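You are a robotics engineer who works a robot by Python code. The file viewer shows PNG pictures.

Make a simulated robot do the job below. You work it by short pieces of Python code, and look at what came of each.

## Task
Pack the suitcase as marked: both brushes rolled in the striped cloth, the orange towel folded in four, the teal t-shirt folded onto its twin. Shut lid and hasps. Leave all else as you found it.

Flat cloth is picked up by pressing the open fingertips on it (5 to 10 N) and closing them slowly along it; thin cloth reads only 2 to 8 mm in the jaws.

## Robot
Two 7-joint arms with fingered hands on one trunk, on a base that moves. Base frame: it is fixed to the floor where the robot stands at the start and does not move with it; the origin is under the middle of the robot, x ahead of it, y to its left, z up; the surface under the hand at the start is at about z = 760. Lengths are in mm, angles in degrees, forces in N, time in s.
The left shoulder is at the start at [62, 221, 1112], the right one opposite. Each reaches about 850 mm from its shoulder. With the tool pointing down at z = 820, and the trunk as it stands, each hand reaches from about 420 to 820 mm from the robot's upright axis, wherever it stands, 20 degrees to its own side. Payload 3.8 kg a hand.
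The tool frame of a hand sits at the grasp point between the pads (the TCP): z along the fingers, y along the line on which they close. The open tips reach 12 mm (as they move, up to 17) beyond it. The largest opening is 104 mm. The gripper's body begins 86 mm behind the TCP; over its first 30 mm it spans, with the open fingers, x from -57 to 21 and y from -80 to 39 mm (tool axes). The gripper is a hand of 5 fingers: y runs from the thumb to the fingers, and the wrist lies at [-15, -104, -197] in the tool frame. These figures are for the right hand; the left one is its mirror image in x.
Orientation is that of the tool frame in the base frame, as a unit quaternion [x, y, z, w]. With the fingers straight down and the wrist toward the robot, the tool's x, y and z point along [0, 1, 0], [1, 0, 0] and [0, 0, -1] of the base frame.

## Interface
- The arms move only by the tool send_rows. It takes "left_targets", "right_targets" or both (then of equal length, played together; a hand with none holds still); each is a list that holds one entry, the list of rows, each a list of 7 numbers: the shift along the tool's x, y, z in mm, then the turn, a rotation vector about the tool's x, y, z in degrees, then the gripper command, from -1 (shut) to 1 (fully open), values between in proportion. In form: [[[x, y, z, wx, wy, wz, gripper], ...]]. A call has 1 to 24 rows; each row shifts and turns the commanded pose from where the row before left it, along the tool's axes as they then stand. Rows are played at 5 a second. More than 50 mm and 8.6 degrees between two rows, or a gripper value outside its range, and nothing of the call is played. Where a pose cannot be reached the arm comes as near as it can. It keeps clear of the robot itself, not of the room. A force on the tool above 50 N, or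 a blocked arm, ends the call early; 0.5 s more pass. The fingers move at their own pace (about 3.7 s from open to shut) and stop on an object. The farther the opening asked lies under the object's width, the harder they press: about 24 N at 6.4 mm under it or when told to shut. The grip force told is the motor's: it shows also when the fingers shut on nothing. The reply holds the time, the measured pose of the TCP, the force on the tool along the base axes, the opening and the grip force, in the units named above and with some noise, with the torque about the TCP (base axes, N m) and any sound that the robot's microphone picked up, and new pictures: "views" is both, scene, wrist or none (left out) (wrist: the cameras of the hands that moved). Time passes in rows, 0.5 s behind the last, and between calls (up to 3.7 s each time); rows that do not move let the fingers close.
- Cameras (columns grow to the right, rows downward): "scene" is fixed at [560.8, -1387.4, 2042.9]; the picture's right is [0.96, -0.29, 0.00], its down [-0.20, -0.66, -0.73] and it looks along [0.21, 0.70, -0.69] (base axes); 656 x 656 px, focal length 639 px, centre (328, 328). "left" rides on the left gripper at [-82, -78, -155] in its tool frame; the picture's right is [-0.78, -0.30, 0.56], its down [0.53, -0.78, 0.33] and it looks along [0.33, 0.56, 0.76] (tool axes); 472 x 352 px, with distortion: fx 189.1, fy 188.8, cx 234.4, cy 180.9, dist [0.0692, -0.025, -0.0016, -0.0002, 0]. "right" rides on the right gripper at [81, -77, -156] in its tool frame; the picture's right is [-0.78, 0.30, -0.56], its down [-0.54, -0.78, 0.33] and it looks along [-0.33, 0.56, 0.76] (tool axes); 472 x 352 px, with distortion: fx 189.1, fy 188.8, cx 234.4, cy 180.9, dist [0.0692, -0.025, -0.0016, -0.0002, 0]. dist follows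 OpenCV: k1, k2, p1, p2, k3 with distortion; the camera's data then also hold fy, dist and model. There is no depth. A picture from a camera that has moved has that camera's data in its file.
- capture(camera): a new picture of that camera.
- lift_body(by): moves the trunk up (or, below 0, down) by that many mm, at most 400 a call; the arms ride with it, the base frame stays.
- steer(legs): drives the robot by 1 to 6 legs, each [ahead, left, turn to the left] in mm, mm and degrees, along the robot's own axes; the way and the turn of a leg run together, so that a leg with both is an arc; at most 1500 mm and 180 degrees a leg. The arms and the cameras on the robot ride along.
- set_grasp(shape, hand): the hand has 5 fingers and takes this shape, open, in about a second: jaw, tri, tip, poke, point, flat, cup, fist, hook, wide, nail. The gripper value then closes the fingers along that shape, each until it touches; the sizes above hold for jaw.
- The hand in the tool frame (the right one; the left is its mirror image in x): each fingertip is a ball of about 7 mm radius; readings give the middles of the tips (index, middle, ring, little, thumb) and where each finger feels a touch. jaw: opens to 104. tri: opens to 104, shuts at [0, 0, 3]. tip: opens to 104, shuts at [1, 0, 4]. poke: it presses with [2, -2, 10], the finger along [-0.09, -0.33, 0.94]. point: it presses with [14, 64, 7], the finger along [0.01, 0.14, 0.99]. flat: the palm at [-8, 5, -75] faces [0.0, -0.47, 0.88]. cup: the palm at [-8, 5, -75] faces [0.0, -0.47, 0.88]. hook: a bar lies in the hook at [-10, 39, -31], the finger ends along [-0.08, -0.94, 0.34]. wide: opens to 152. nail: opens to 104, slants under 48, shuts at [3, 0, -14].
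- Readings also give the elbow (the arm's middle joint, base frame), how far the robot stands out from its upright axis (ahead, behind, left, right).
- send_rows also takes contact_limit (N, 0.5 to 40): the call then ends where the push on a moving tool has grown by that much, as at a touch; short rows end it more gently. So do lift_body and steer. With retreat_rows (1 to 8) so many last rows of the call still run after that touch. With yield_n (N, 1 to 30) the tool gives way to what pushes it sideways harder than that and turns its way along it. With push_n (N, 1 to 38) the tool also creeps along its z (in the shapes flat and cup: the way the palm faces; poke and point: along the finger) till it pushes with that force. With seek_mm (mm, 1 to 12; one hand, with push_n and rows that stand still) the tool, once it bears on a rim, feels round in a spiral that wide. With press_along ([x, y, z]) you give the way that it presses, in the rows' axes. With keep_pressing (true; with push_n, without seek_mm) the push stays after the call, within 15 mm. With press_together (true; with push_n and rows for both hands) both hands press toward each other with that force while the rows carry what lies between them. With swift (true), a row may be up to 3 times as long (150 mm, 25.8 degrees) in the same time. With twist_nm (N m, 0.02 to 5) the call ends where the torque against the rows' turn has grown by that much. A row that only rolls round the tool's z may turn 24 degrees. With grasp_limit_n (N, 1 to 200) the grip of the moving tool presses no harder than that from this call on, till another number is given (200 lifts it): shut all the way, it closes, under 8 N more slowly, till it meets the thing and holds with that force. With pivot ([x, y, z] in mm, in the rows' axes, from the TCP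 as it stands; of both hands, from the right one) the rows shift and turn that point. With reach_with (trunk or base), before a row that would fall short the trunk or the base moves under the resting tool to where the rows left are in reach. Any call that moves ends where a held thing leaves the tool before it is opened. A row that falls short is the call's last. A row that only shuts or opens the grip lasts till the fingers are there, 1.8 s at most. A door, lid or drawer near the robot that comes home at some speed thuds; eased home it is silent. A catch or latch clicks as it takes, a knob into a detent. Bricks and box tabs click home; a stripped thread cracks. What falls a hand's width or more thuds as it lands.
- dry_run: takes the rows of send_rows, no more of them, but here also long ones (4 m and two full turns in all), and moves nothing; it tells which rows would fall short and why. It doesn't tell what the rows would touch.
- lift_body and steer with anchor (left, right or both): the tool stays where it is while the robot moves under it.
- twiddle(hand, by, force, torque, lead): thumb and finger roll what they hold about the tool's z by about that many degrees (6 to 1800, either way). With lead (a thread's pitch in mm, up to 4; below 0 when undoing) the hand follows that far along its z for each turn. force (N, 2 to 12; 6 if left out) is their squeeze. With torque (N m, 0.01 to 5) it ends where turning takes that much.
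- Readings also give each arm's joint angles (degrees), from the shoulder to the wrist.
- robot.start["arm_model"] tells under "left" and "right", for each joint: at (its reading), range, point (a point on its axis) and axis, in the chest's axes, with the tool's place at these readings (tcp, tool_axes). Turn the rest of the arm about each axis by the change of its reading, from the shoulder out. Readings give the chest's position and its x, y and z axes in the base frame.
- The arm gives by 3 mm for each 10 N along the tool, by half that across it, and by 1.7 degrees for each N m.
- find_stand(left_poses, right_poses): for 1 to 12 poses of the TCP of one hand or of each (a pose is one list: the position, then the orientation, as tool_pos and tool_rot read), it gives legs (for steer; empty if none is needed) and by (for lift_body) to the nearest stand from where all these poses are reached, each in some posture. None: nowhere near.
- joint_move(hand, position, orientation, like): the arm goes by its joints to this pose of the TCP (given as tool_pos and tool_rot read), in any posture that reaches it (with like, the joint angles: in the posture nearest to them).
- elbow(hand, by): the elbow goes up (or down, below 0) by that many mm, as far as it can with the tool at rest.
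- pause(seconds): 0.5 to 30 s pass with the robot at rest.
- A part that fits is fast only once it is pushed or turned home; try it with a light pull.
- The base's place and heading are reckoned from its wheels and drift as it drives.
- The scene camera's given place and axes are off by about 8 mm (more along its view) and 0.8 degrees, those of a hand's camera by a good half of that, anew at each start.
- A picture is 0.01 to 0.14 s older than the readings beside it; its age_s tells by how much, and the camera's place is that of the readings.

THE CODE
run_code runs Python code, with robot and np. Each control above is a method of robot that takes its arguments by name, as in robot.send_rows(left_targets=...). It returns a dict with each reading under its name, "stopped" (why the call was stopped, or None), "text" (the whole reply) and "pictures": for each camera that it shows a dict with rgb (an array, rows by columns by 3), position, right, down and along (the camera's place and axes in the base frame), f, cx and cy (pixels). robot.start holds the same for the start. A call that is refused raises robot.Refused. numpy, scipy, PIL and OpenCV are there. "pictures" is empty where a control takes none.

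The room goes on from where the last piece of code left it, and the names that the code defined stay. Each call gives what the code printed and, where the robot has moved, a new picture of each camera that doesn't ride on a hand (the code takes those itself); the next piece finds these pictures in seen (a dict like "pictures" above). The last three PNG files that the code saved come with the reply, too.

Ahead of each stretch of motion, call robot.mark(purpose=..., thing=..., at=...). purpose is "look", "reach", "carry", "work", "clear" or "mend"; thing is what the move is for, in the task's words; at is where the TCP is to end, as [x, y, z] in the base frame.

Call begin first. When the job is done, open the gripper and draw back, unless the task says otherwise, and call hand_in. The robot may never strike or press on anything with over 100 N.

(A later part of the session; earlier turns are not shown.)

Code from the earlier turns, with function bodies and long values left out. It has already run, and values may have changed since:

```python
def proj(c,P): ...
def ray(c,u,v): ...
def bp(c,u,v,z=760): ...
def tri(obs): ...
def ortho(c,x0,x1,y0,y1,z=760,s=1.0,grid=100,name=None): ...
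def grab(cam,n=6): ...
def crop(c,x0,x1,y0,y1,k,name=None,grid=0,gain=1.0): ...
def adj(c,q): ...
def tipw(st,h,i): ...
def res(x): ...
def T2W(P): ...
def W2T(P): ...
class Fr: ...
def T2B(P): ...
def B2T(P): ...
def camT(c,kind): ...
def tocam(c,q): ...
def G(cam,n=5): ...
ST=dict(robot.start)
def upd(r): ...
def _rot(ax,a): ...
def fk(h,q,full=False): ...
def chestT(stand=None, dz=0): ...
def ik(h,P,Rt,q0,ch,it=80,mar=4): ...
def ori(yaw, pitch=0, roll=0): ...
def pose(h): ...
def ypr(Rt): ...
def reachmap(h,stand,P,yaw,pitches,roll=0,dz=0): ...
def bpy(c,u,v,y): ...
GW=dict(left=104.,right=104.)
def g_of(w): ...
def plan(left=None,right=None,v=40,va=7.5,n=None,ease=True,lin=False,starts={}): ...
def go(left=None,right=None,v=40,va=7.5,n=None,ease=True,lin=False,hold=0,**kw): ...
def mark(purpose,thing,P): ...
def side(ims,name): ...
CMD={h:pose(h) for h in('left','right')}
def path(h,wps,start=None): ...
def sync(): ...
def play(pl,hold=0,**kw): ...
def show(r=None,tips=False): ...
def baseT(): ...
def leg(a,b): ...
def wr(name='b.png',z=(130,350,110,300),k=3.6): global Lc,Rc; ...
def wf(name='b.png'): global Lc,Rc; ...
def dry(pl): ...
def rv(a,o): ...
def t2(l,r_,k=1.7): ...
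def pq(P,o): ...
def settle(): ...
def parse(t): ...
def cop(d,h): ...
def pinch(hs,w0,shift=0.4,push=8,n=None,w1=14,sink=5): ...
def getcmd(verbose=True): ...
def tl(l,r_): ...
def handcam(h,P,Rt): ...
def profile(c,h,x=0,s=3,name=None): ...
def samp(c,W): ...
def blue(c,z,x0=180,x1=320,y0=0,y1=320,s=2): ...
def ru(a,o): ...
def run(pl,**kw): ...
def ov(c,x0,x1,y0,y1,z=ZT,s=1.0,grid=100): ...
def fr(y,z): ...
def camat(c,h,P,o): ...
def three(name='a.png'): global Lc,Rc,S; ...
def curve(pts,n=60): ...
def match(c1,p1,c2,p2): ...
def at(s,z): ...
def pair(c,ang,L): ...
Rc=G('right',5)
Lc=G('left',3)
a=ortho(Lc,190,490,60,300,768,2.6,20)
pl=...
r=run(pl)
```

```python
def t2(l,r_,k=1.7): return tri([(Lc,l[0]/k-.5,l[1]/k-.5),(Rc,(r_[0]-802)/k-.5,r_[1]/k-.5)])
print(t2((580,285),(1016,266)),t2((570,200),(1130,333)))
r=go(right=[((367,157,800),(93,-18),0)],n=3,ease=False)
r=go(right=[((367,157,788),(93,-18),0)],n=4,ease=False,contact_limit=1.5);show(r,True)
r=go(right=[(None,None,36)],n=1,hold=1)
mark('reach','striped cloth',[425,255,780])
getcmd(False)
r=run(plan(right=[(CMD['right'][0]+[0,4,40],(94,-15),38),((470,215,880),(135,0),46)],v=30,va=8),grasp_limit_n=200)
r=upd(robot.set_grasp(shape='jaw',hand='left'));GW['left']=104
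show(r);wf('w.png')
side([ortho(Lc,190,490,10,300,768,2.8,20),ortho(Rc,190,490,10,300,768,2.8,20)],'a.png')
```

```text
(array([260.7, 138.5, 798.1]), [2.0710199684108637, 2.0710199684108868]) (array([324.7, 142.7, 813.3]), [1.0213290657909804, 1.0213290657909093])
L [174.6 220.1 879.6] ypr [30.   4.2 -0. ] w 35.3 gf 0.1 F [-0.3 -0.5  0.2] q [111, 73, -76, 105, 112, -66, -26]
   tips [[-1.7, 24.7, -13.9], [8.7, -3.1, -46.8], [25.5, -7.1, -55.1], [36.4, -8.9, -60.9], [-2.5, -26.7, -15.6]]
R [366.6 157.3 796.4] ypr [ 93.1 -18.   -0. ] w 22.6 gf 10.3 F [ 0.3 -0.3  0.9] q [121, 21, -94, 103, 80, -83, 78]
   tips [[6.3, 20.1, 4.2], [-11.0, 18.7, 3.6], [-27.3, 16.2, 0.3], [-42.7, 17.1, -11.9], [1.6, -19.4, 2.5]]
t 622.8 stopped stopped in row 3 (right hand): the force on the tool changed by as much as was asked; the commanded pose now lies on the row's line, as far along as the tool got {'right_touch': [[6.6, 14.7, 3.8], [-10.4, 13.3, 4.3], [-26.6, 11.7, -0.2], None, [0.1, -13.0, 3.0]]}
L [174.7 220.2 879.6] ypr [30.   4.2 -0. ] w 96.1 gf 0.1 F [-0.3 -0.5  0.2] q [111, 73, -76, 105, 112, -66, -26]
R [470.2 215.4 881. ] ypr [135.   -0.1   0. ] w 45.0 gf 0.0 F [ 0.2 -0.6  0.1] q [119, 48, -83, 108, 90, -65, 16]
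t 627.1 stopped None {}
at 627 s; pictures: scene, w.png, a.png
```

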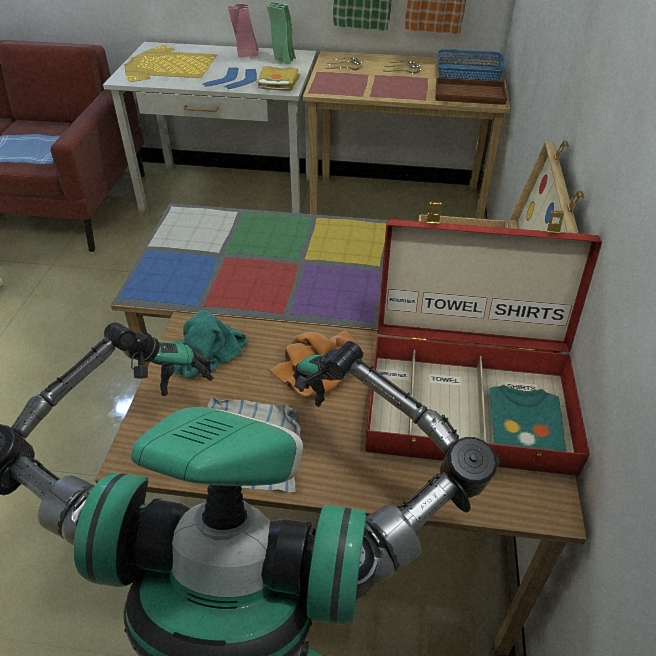

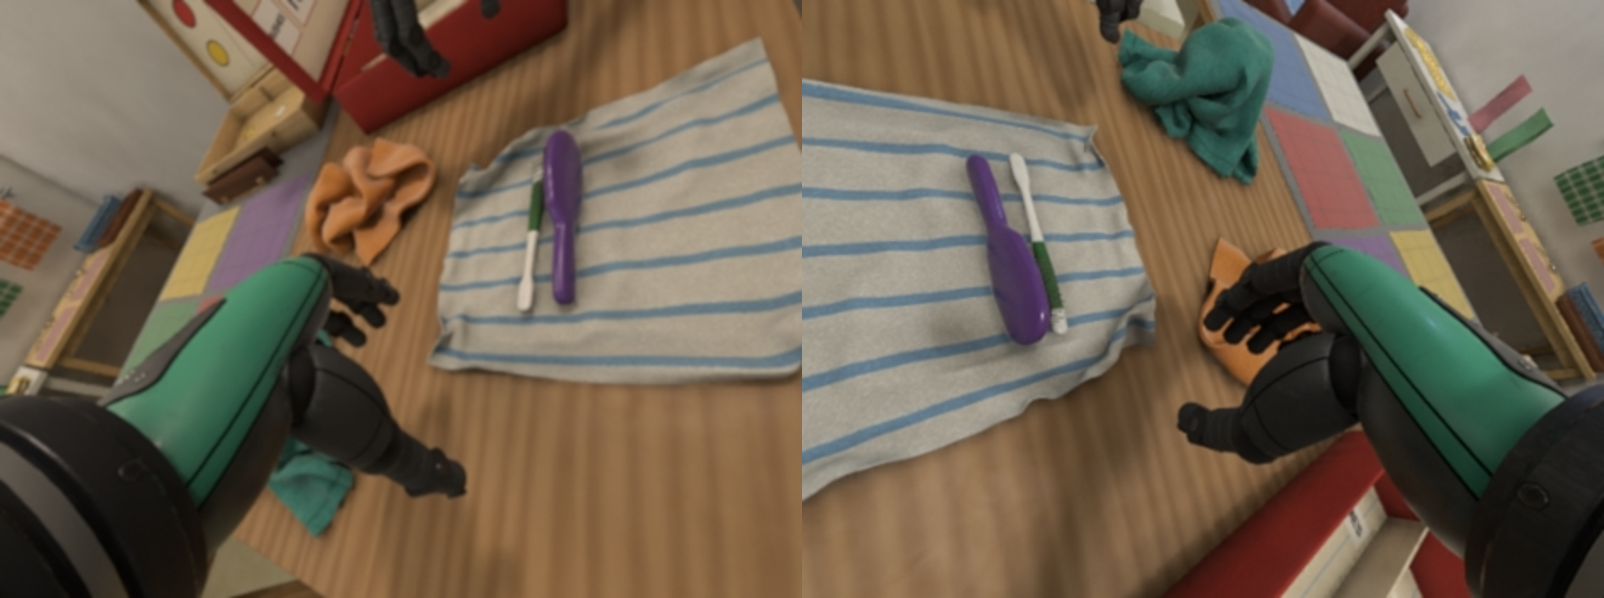

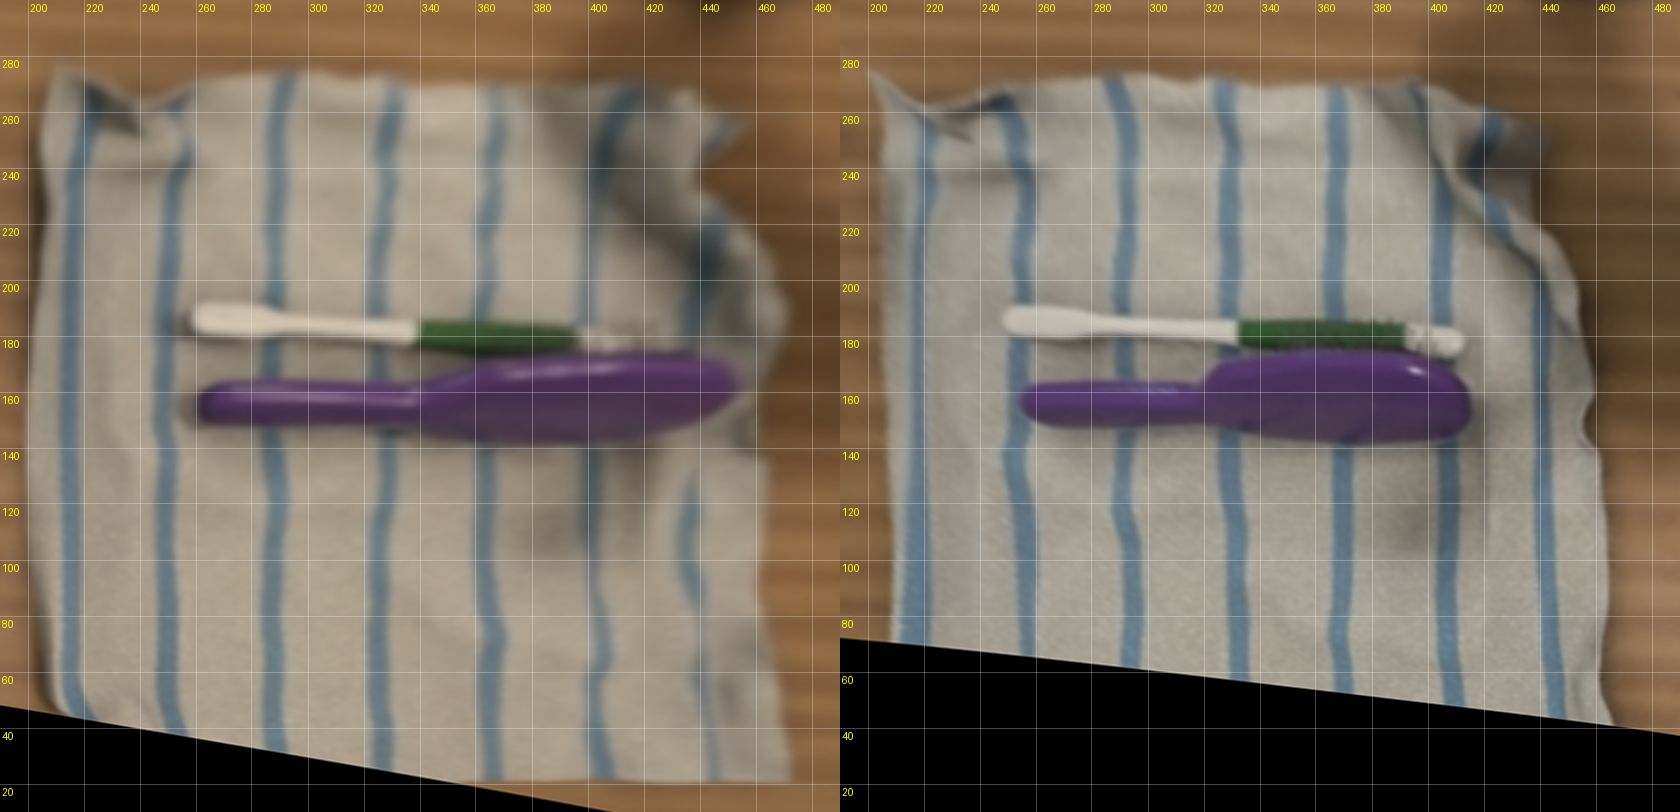

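```python
mark('reach','striped cloth',[419,253,779])
pl=plan(left=[((205,245,835),(5,2),56),((228,255,800),(-6,1),46),((229,255,780),(-8,1),46)],right=[((435,245,840),(168,1),50),((420,254,803),(184,1),50),((419,254,780),(186,1),50)],v=22,va=8)
r=run(pl,hold=3,grasp_limit_n=200);show(r)
r=pinch(['left','right'],48,shift=0.3,push=8,sink=4);wf('w.png')
```

```text
L [228.5 255.  779.4] ypr [-7.9  1.  -0.1] w 46.2 gf 0.1 F [-0.3 -0.3  0.4] q [102, 50, -79, 80, 119, -79, -68]
R [419.  254.5 780.7] ypr [-174.2    1.1    0.1] w 48.4 gf 0.1 F [ 0.1 -0.5 -0.1] q [103, 27, -78, 74, 112, -73, -55]
t 629.7 stopped None {'left_mean force': [-0.47, -0.23, 0.35], 'right_mean force': [-0.25, -0.39, -0.09]}
z at press {'left': np.float64(775.6), 'right': np.float64(773.1)} {'left': (array([ 0.4, -0.2, -9.4]), array([9.6, 0.2])), 'right': (array([ 0.1,  0.1, -8. ]), array([ -3.9, -30.5]))} closing: None [(13.9, 774.1, 6.4), (13.6, 770.9, 9.6)]
L [239.1 253.  774.9] ypr [-7.9  1.2  0. ] w 6.8 gf 24.0 F [0.1 0.4 6.2] q [102, 49, -78, 80, 118, -78, -68]
R [407.8 252.8 771.8] ypr [-174.3    1.6    0. ] w 4.3 gf 24.0 F [ 0.2 -2.9  9.9] q [102, 25, -78, 73, 111, -72, -55]
t 635.2 stopped None {'left_mean force': [0.47, -0.07, 6.86], 'right_mean force': [-0.98, -0.45, 9.55], 'right_touch': [[10.0, 8.3, 11.1], None, None, None, None]}
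at 636 s; pictures: scene, w.png
```

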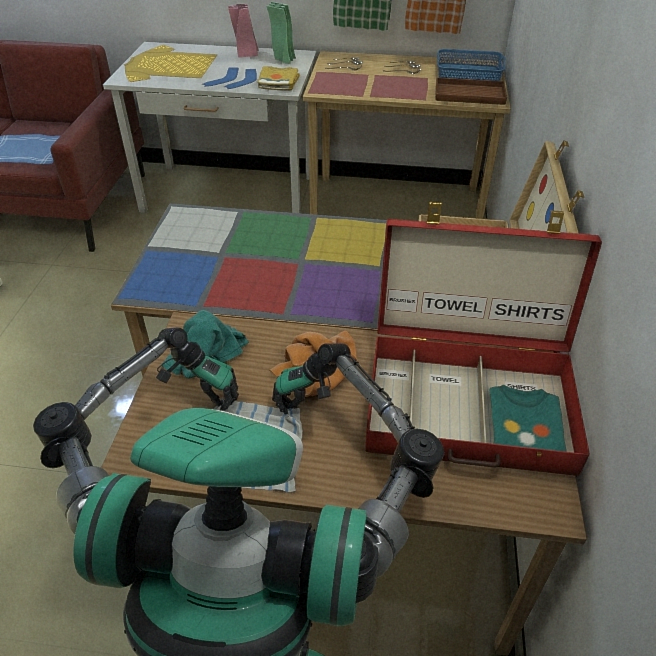

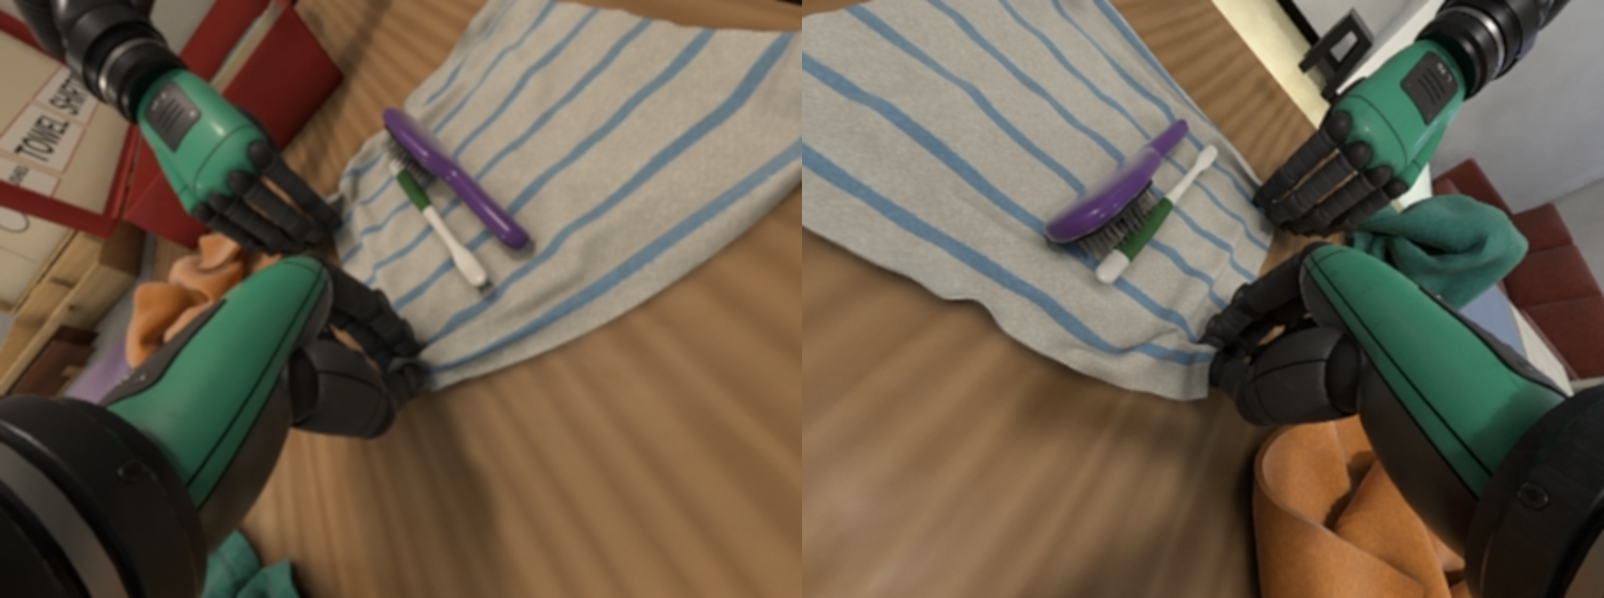

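```python
mark('work','striped cloth',[412,146,820])
pl=plan(left=[((237,240,806),(-4,0),0),((236,197,826),(5,0),0),((236,160,812),(14,0),0),((236,142,795),(18,0),0)],right=[((409,240,808),(182,0),0),((410,197,832),(174,0),0),((411,165,830),(165,0),0),((411,146,820),(160,0),0)],v=14)
r=run(pl,hold=1);show(r);wf('w.png')
```

```text
L [236.8 142.4 794.4] ypr [17.6  0.2  0.2] w 3.4 gf 24.4 F [ 3.6 -0.2  0.9] q [102, 74, -78, 122, 105, -60, -27]
R [411.4 145.4 818.2] ypr [160.4   0.   -0.3] w 1.6 gf 23.9 F [-3.9 -0.1 -0.5] q [109, 45, -82, 115, 93, -60, -2]
t 638.7 stopped None {}
at 639 s; pictures: scene, w.png
```

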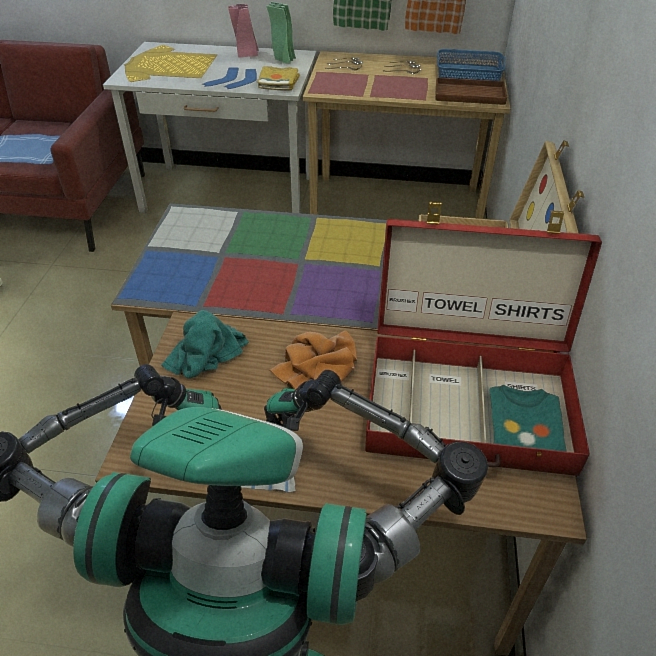

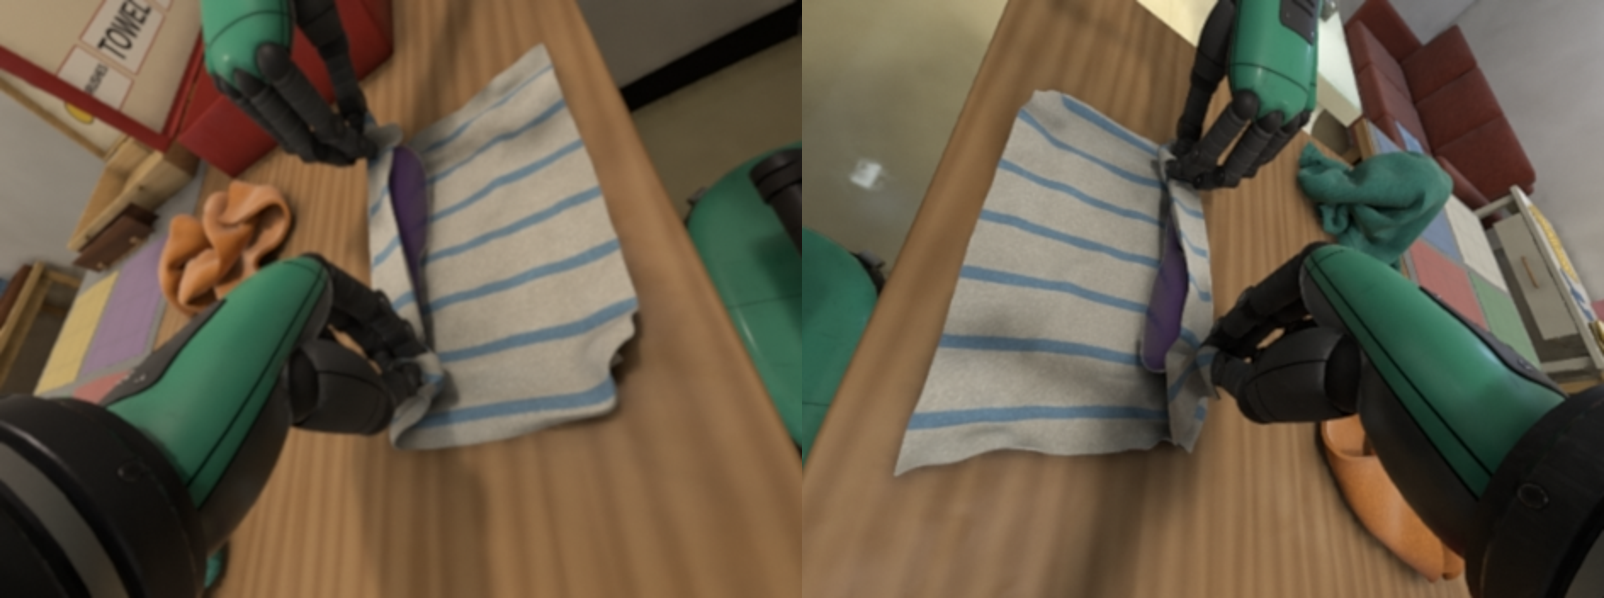

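```python
r=go(left=[((240,127,784),(25,0),0)],right=[((411,130,808),(148,0),0)],n=3,ease=False,hold=1);show(r);wf('w0.png')
r=go(left=[(None,None,18)],right=[(None,None,18)],n=1,hold=1)
mark('reach','striped cloth',[440,45,779])
pl=plan(left=[((228,108,786),(25,0),22),((215,80,815),(22,0),40),((205,55,840),(20,1),50)],right=[((422,110,806),(148,0),22),((440,80,825),(155,0),40),((465,55,845),(162,1),50)],v=18,va=6)
r=run(pl);show(r);wf('w.png')
side([ortho(Lc,180,490,0,230,768,2.8,20),ortho(Rc,180,490,0,230,768,2.8,20)],'a.png')
```

```text
L [240.4 126.8 784.1] ypr [24.9  0.   0.2] w 3.4 gf 24.1 F [3.3 0.3 2.4] q [101, 78, -79, 128, 98, -56, -15]
R [411.2 129.3 806.9] ypr [148.4   0.1  -0.4] w 1.6 gf 24.4 F [-3.6 -0.2 -0.1] q [109, 47, -84, 123, 80, -59, 19]
t 639.7 stopped None {}
L [204.2  55.4 838.6] ypr [20.   1.1 -0. ] w 49.0 gf 0.0 F [-0.2 -0.3  0.2] q [104, 94, -72, 139, 114, -62, -26]
R [466.6  55.  843.9] ypr [162.5   0.6  -0.5] w 49.3 gf 0.1 F [-0.   0.1  0.2] q [109, 64, -76, 136, 99, -61, -2]
t 644.2 stopped None {}
at 644 s; pictures: scene, w0.png, w.png, a.png
```

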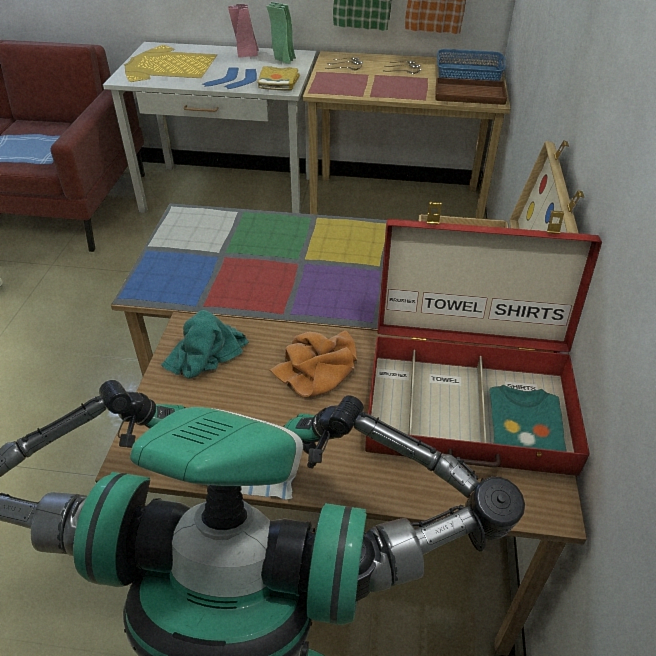

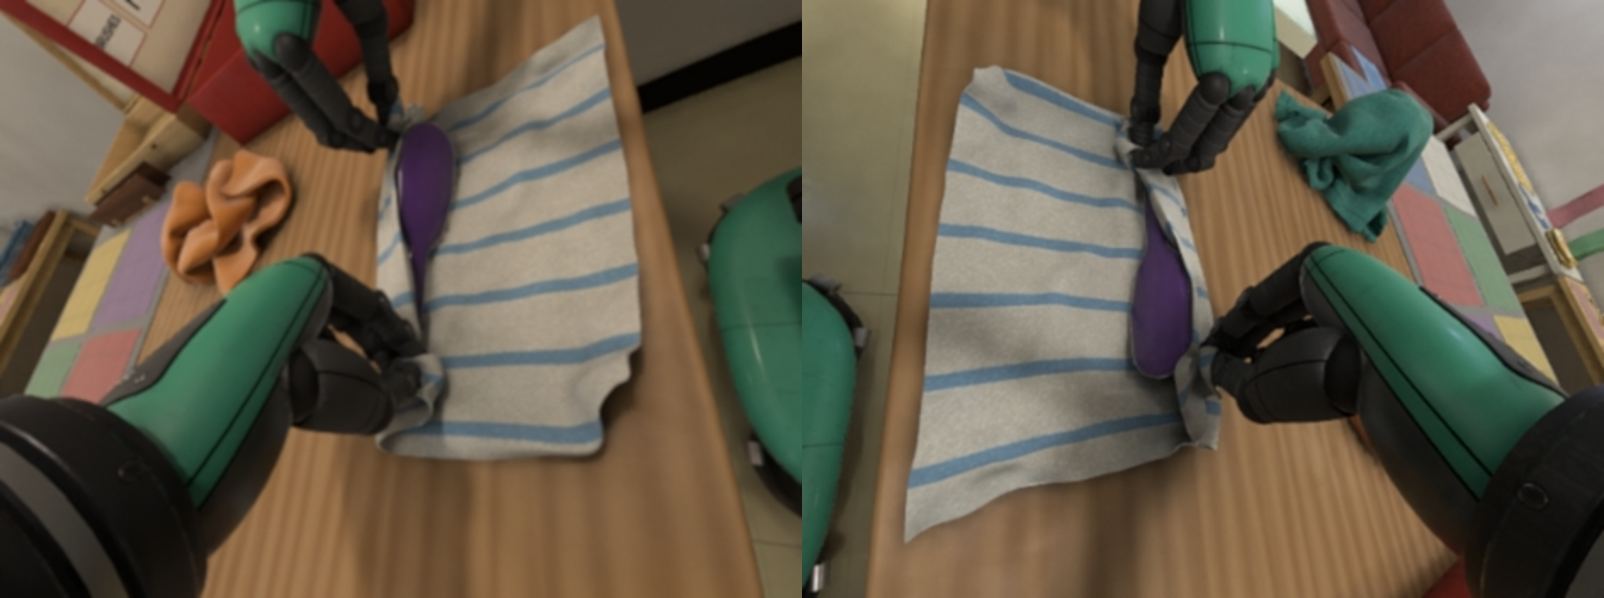

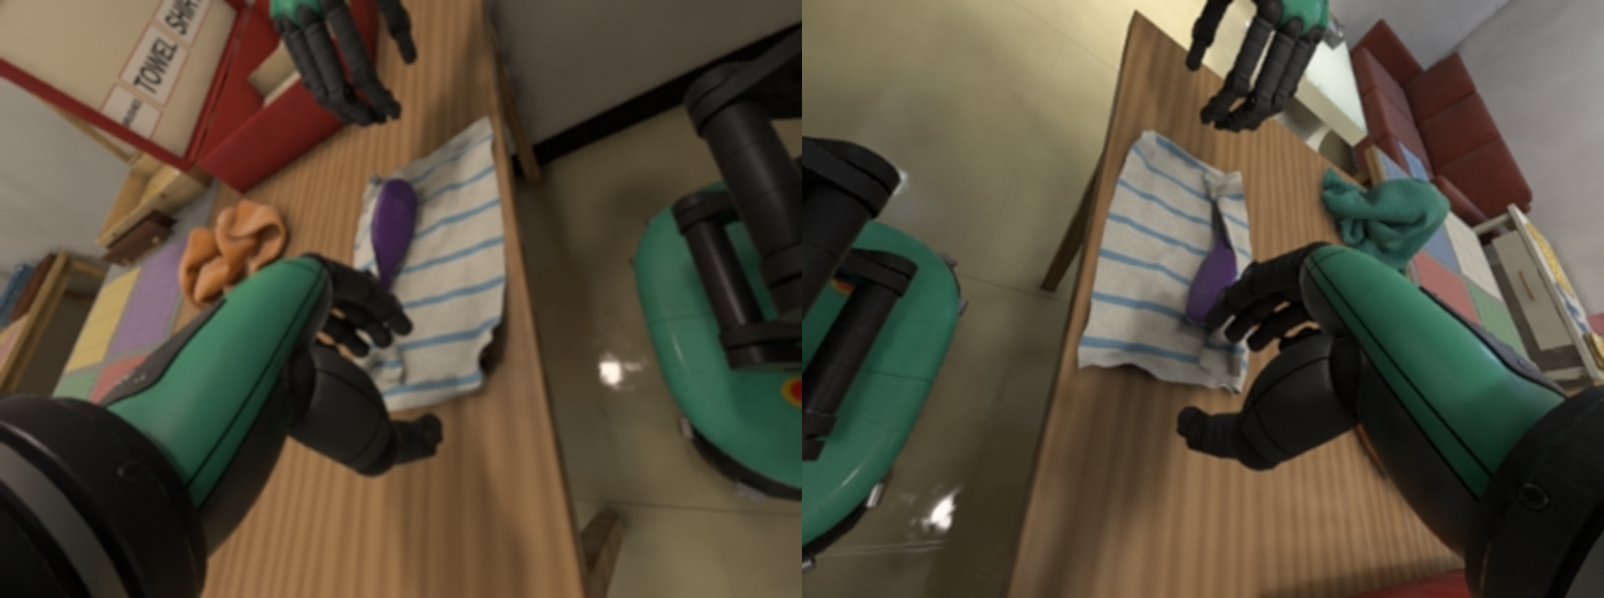

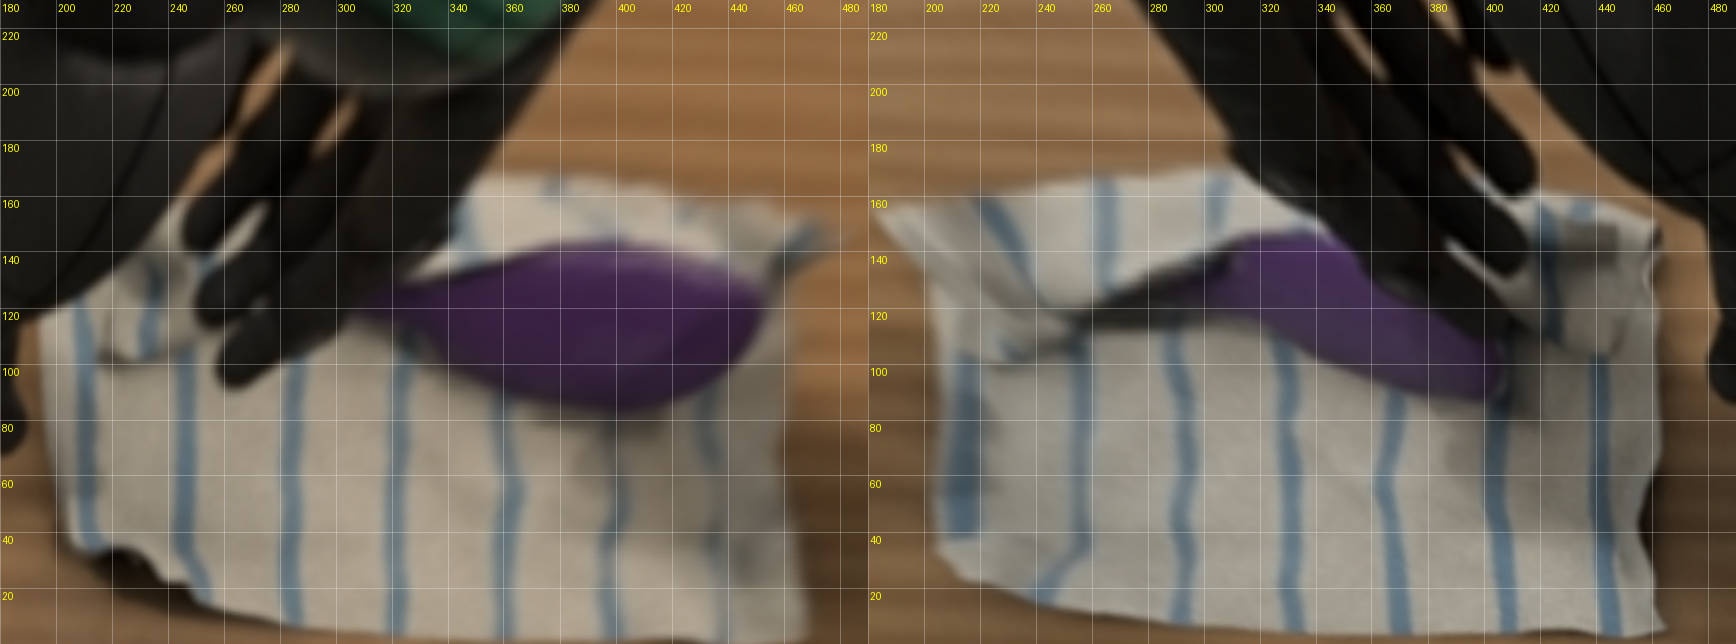

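```python
Lc=G('left',10);Rc=G('right',10)
side([crop(Lc,195,275,90,235,6,gain=1.4,grid=10),crop(Rc,205,285,90,235,6,gain=1.4,grid=10)],'a.png')
```

```text
at 644 s; pictures: a.png
```

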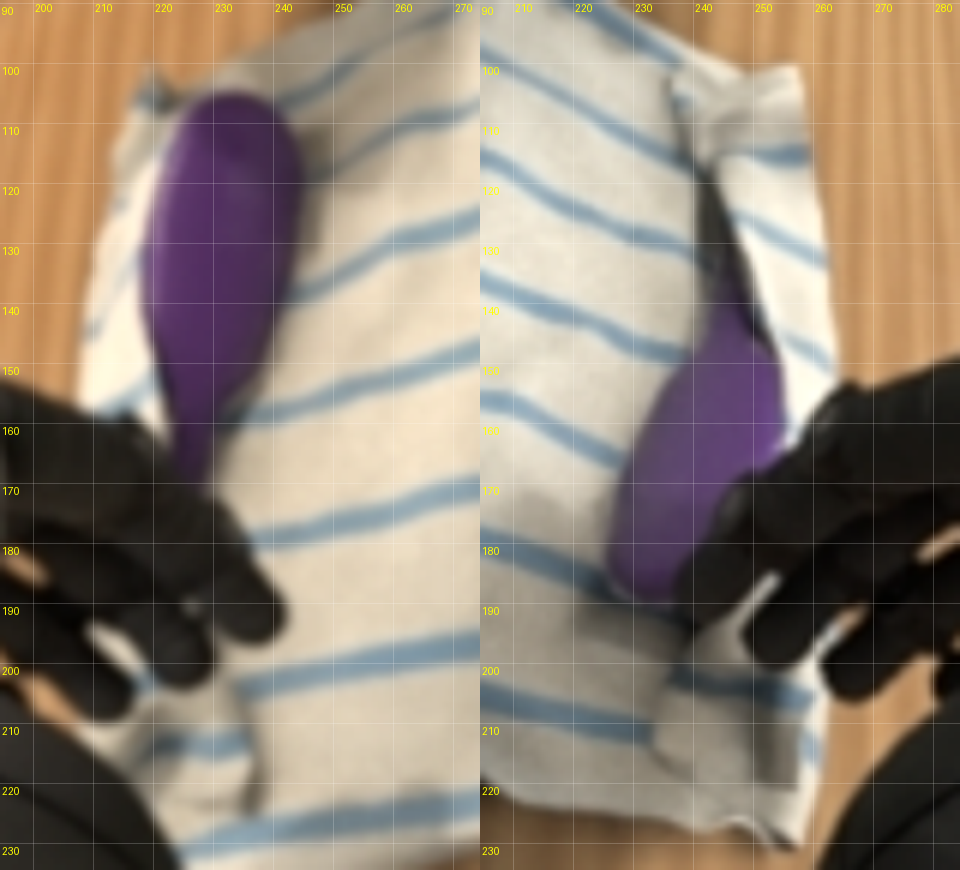

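```python
mark('reach','striped cloth',[436,19,779])
pl=plan(left=[((224,31,805),(-2,1),46),((228,28,780),(-6,1),46)],right=[((441,22,805),(176,1),46),((436,19,780),(180,1),46)],v=18,va=8)
r=run(pl,hold=1);show(r);wf('w0.png')
r=pinch(['left','right'],46,shift=0.3,push=8,sink=4);wf('w.png')
```

```text
!! off by right [ 2.6  0.4 -2. ]
L [227.3  28.6 778. ] ypr [-6.4  0.8  0.1] w 46.5 gf 0.0 F [-0.4 -0.3  0.2] q [96, 87, -77, 137, 117, -64, -51]
R [438.6  19.4 778. ] ypr [-179.6    0.4   -0.2] w 46.5 gf 0.0 F [-0.  -0.4  0. ] q [102, 58, -83, 136, 98, -57, -18]
t 645.8 stopped None {}
z at press {'left': np.float64(774.1), 'right': np.float64(773.1)} {'left': (array([ 0.1, -0.4, -8.9]), array([ 4.3, -0.8])), 'right': (array([  0.2,   0.6, -10.3]), array([ -9.5, -18.9]))} closing: None [(12.7, 773.2, 8.1), (14.6, 771.3, 8.4)]
L [237.4  28.3 773.9] ypr [-6.2  1.   0.2] w 4.7 gf 23.8 F [ 1.2  1.4 11.7] q [96, 86, -77, 137, 116, -62, -50]
R [427.8  20.2 772.1] ypr [-180.     0.9   -0.3] w 6.8 gf 23.8 F [-1.3  1.8 10.1] q [101, 56, -83, 136, 95, -56, -16]
t 650.9 stopped None {'left_mean force': [0.86, -0.23, 10.49], 'right_mean force': [-0.63, 0.94, 9.2]}
at 651 s; pictures: scene, w0.png, w.png
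```

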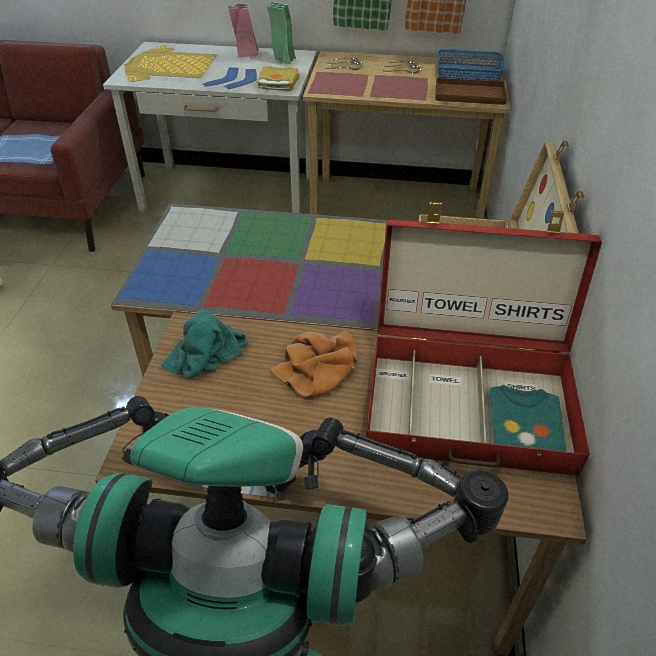

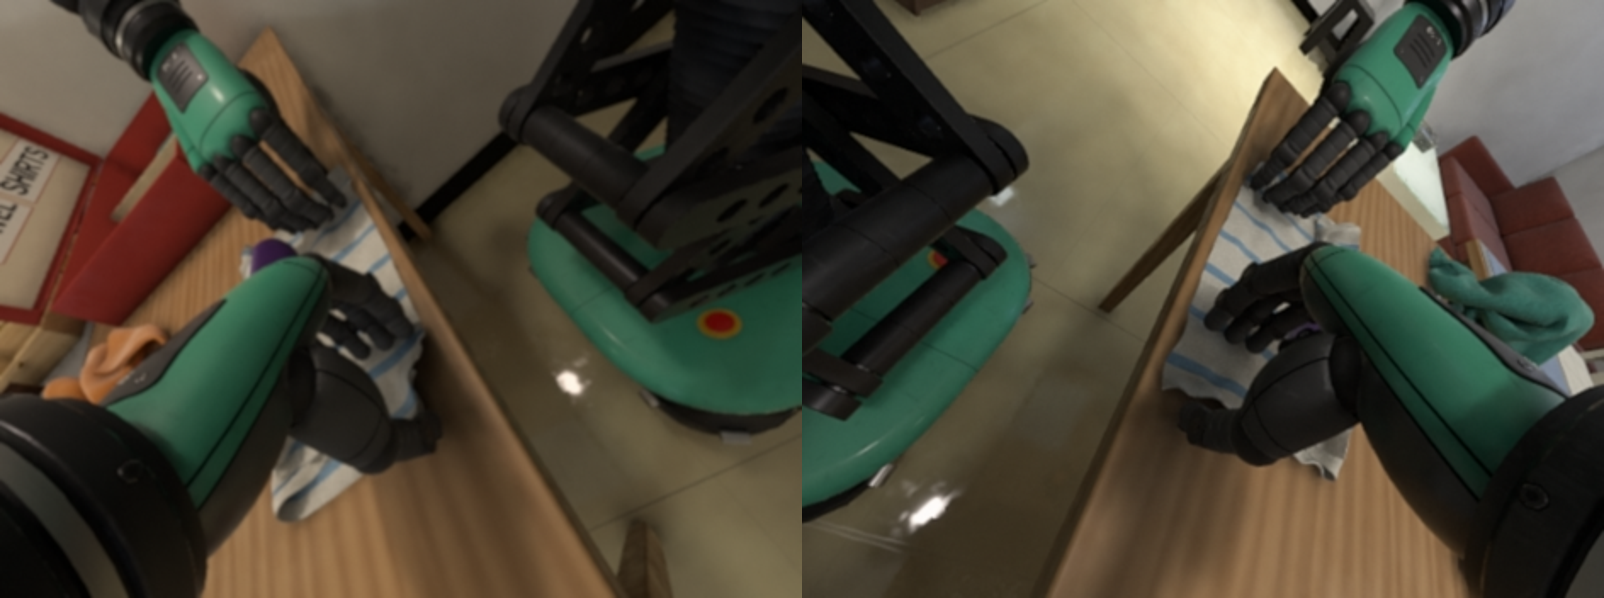

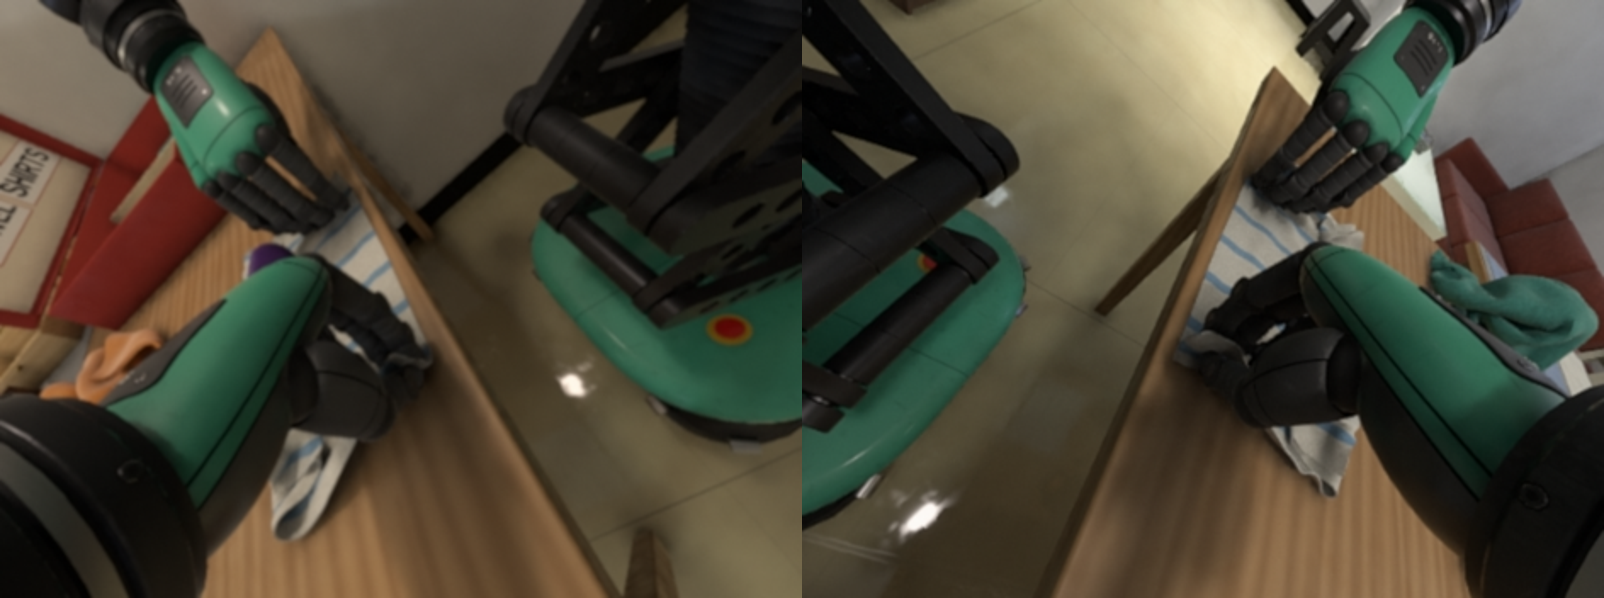

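```python
mark('work','striped cloth',[428,160,828])
pl=plan(left=[((238,42,810),(0,0),0),((238,85,834),(8,0),0),((238,128,834),(15,0),0),((238,162,820),(20,0),0)],right=[((427,33,810),(178,0),0),((427,78,838),(170,0),0),((427,122,840),(164,0),0),((427,158,830),(160,0),0)],v=14)
r=run(pl,hold=1);show(r);wf('w.png')
side([ortho(Lc,180,490,50,230,772,2.8,20),ortho(Rc,180,490,50,230,772,2.8,20)],'a.png')
```

```text
L [237.4 162.4 820.9] ypr [20.  -0.1  0.1] w 0.6 gf 23.9 F [ 0.2 -0.5  0.4] q [100, 71, -72, 118, 104, -64, -23]
R [426.4 157.5 830.2] ypr [160.   -0.4   0.2] w 2.5 gf 23.5 F [-0.4 -0.5  0. ] q [109, 46, -80, 113, 96, -62, -6]
t 654.3 stopped None {}
at 659 s; pictures: scene, w.png, a.png
```

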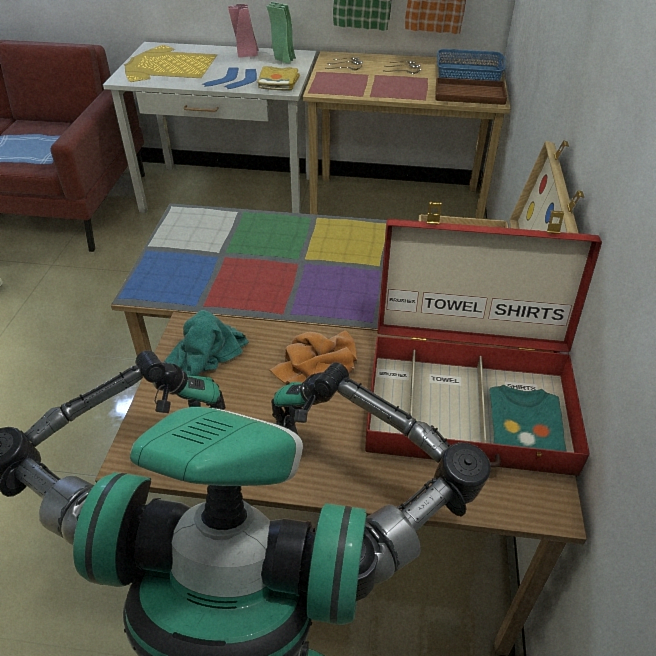

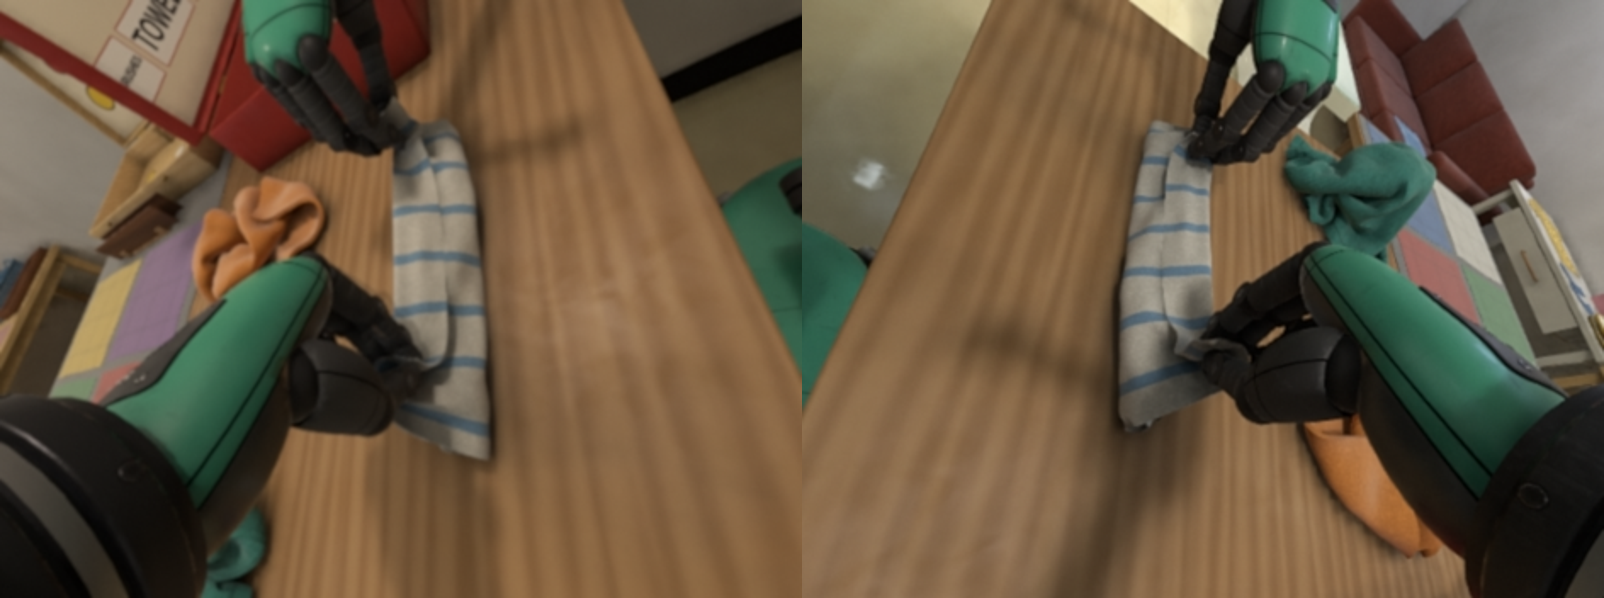

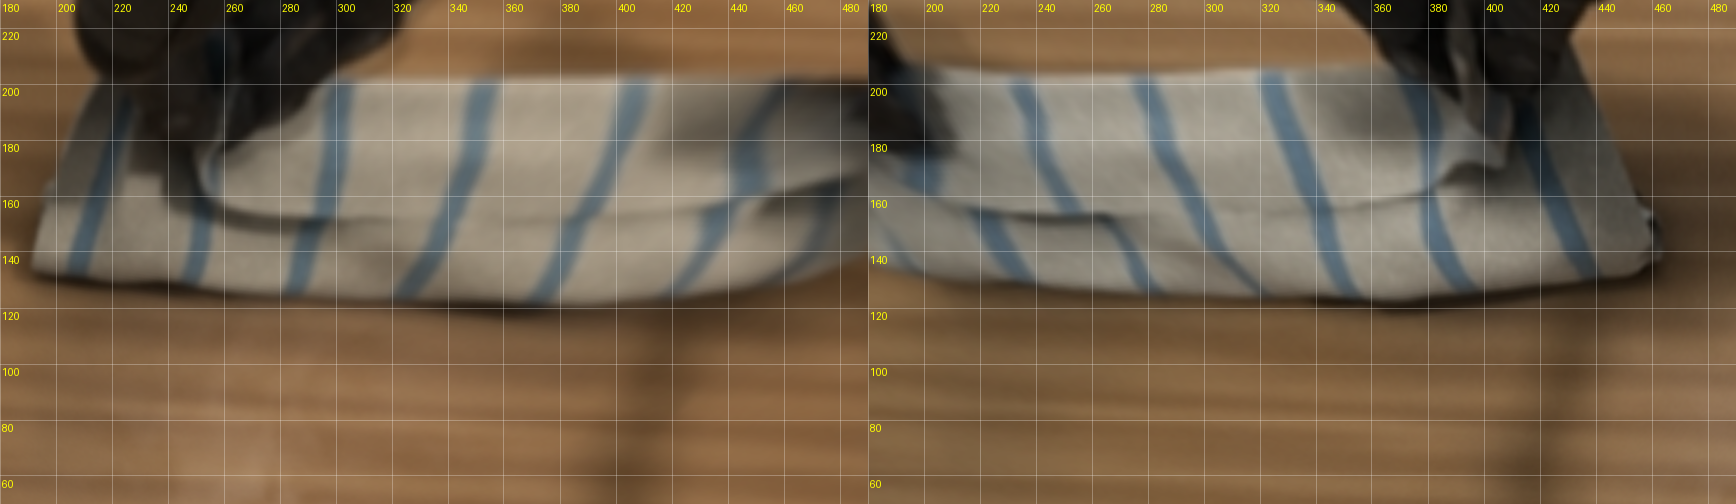

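```python
pl=plan(left=[((238,186,808),(24,0),0),((238,198,788),(28,0),0)],right=[((427,183,816),(156,0),0),((427,196,794),(152,0),0)],v=11)
r=run(pl,hold=1);show(r);wf('w0.png')
r=go(left=[(None,None,18)],right=[(None,None,18)],n=1,hold=1)
mark('clear','striped cloth',[470,160,870])
pl=plan(left=[((216,200,788),(28,0),22),((190,185,825),(28,0),36),((165,150,865),(30,3),50)],right=[((450,198,793),(152,0),22),((470,185,828),(148,0),40),((470,150,875),(135,3),64)],v=18,va=7)
r=run(pl);show(r);wf('w.png')
side([ortho(Lc,180,490,80,260,775,2.8,20),ortho(Rc,180,490,80,260,775,2.8,20)],'a.png')
```

```text
L [237.7 197.2 788.7] ypr [28.2 -0.2 -0.2] w 0.3 gf 23.9 F [ 0.9 -0.7  0.6] q [98, 68, -76, 113, 97, -59, -17]
R [426.8 195.  793.7] ypr [152.5  -0.4   0.1] w 2.5 gf 23.7 F [-0.8 -0.4  0.6] q [106, 43, -83, 107, 88, -58, -1]
t 665.1 stopped None {}
L [164.5 149.3 866.5] ypr [30.3  2.7 -0.1] w 49.0 gf 0.0 F [-0.4 -0.4  0.3] q [102, 86, -67, 121, 112, -66, -23]
R [469.8 149.5 876.1] ypr [135.2   2.4  -0.2] w 64.8 gf 0.2 F [ 0.2 -0.5 -0.1] q [115, 56, -78, 125, 85, -65, 25]
t 674.5 stopped None {}
at 675 s; pictures: scene, w0.png, w.png, a.png
```

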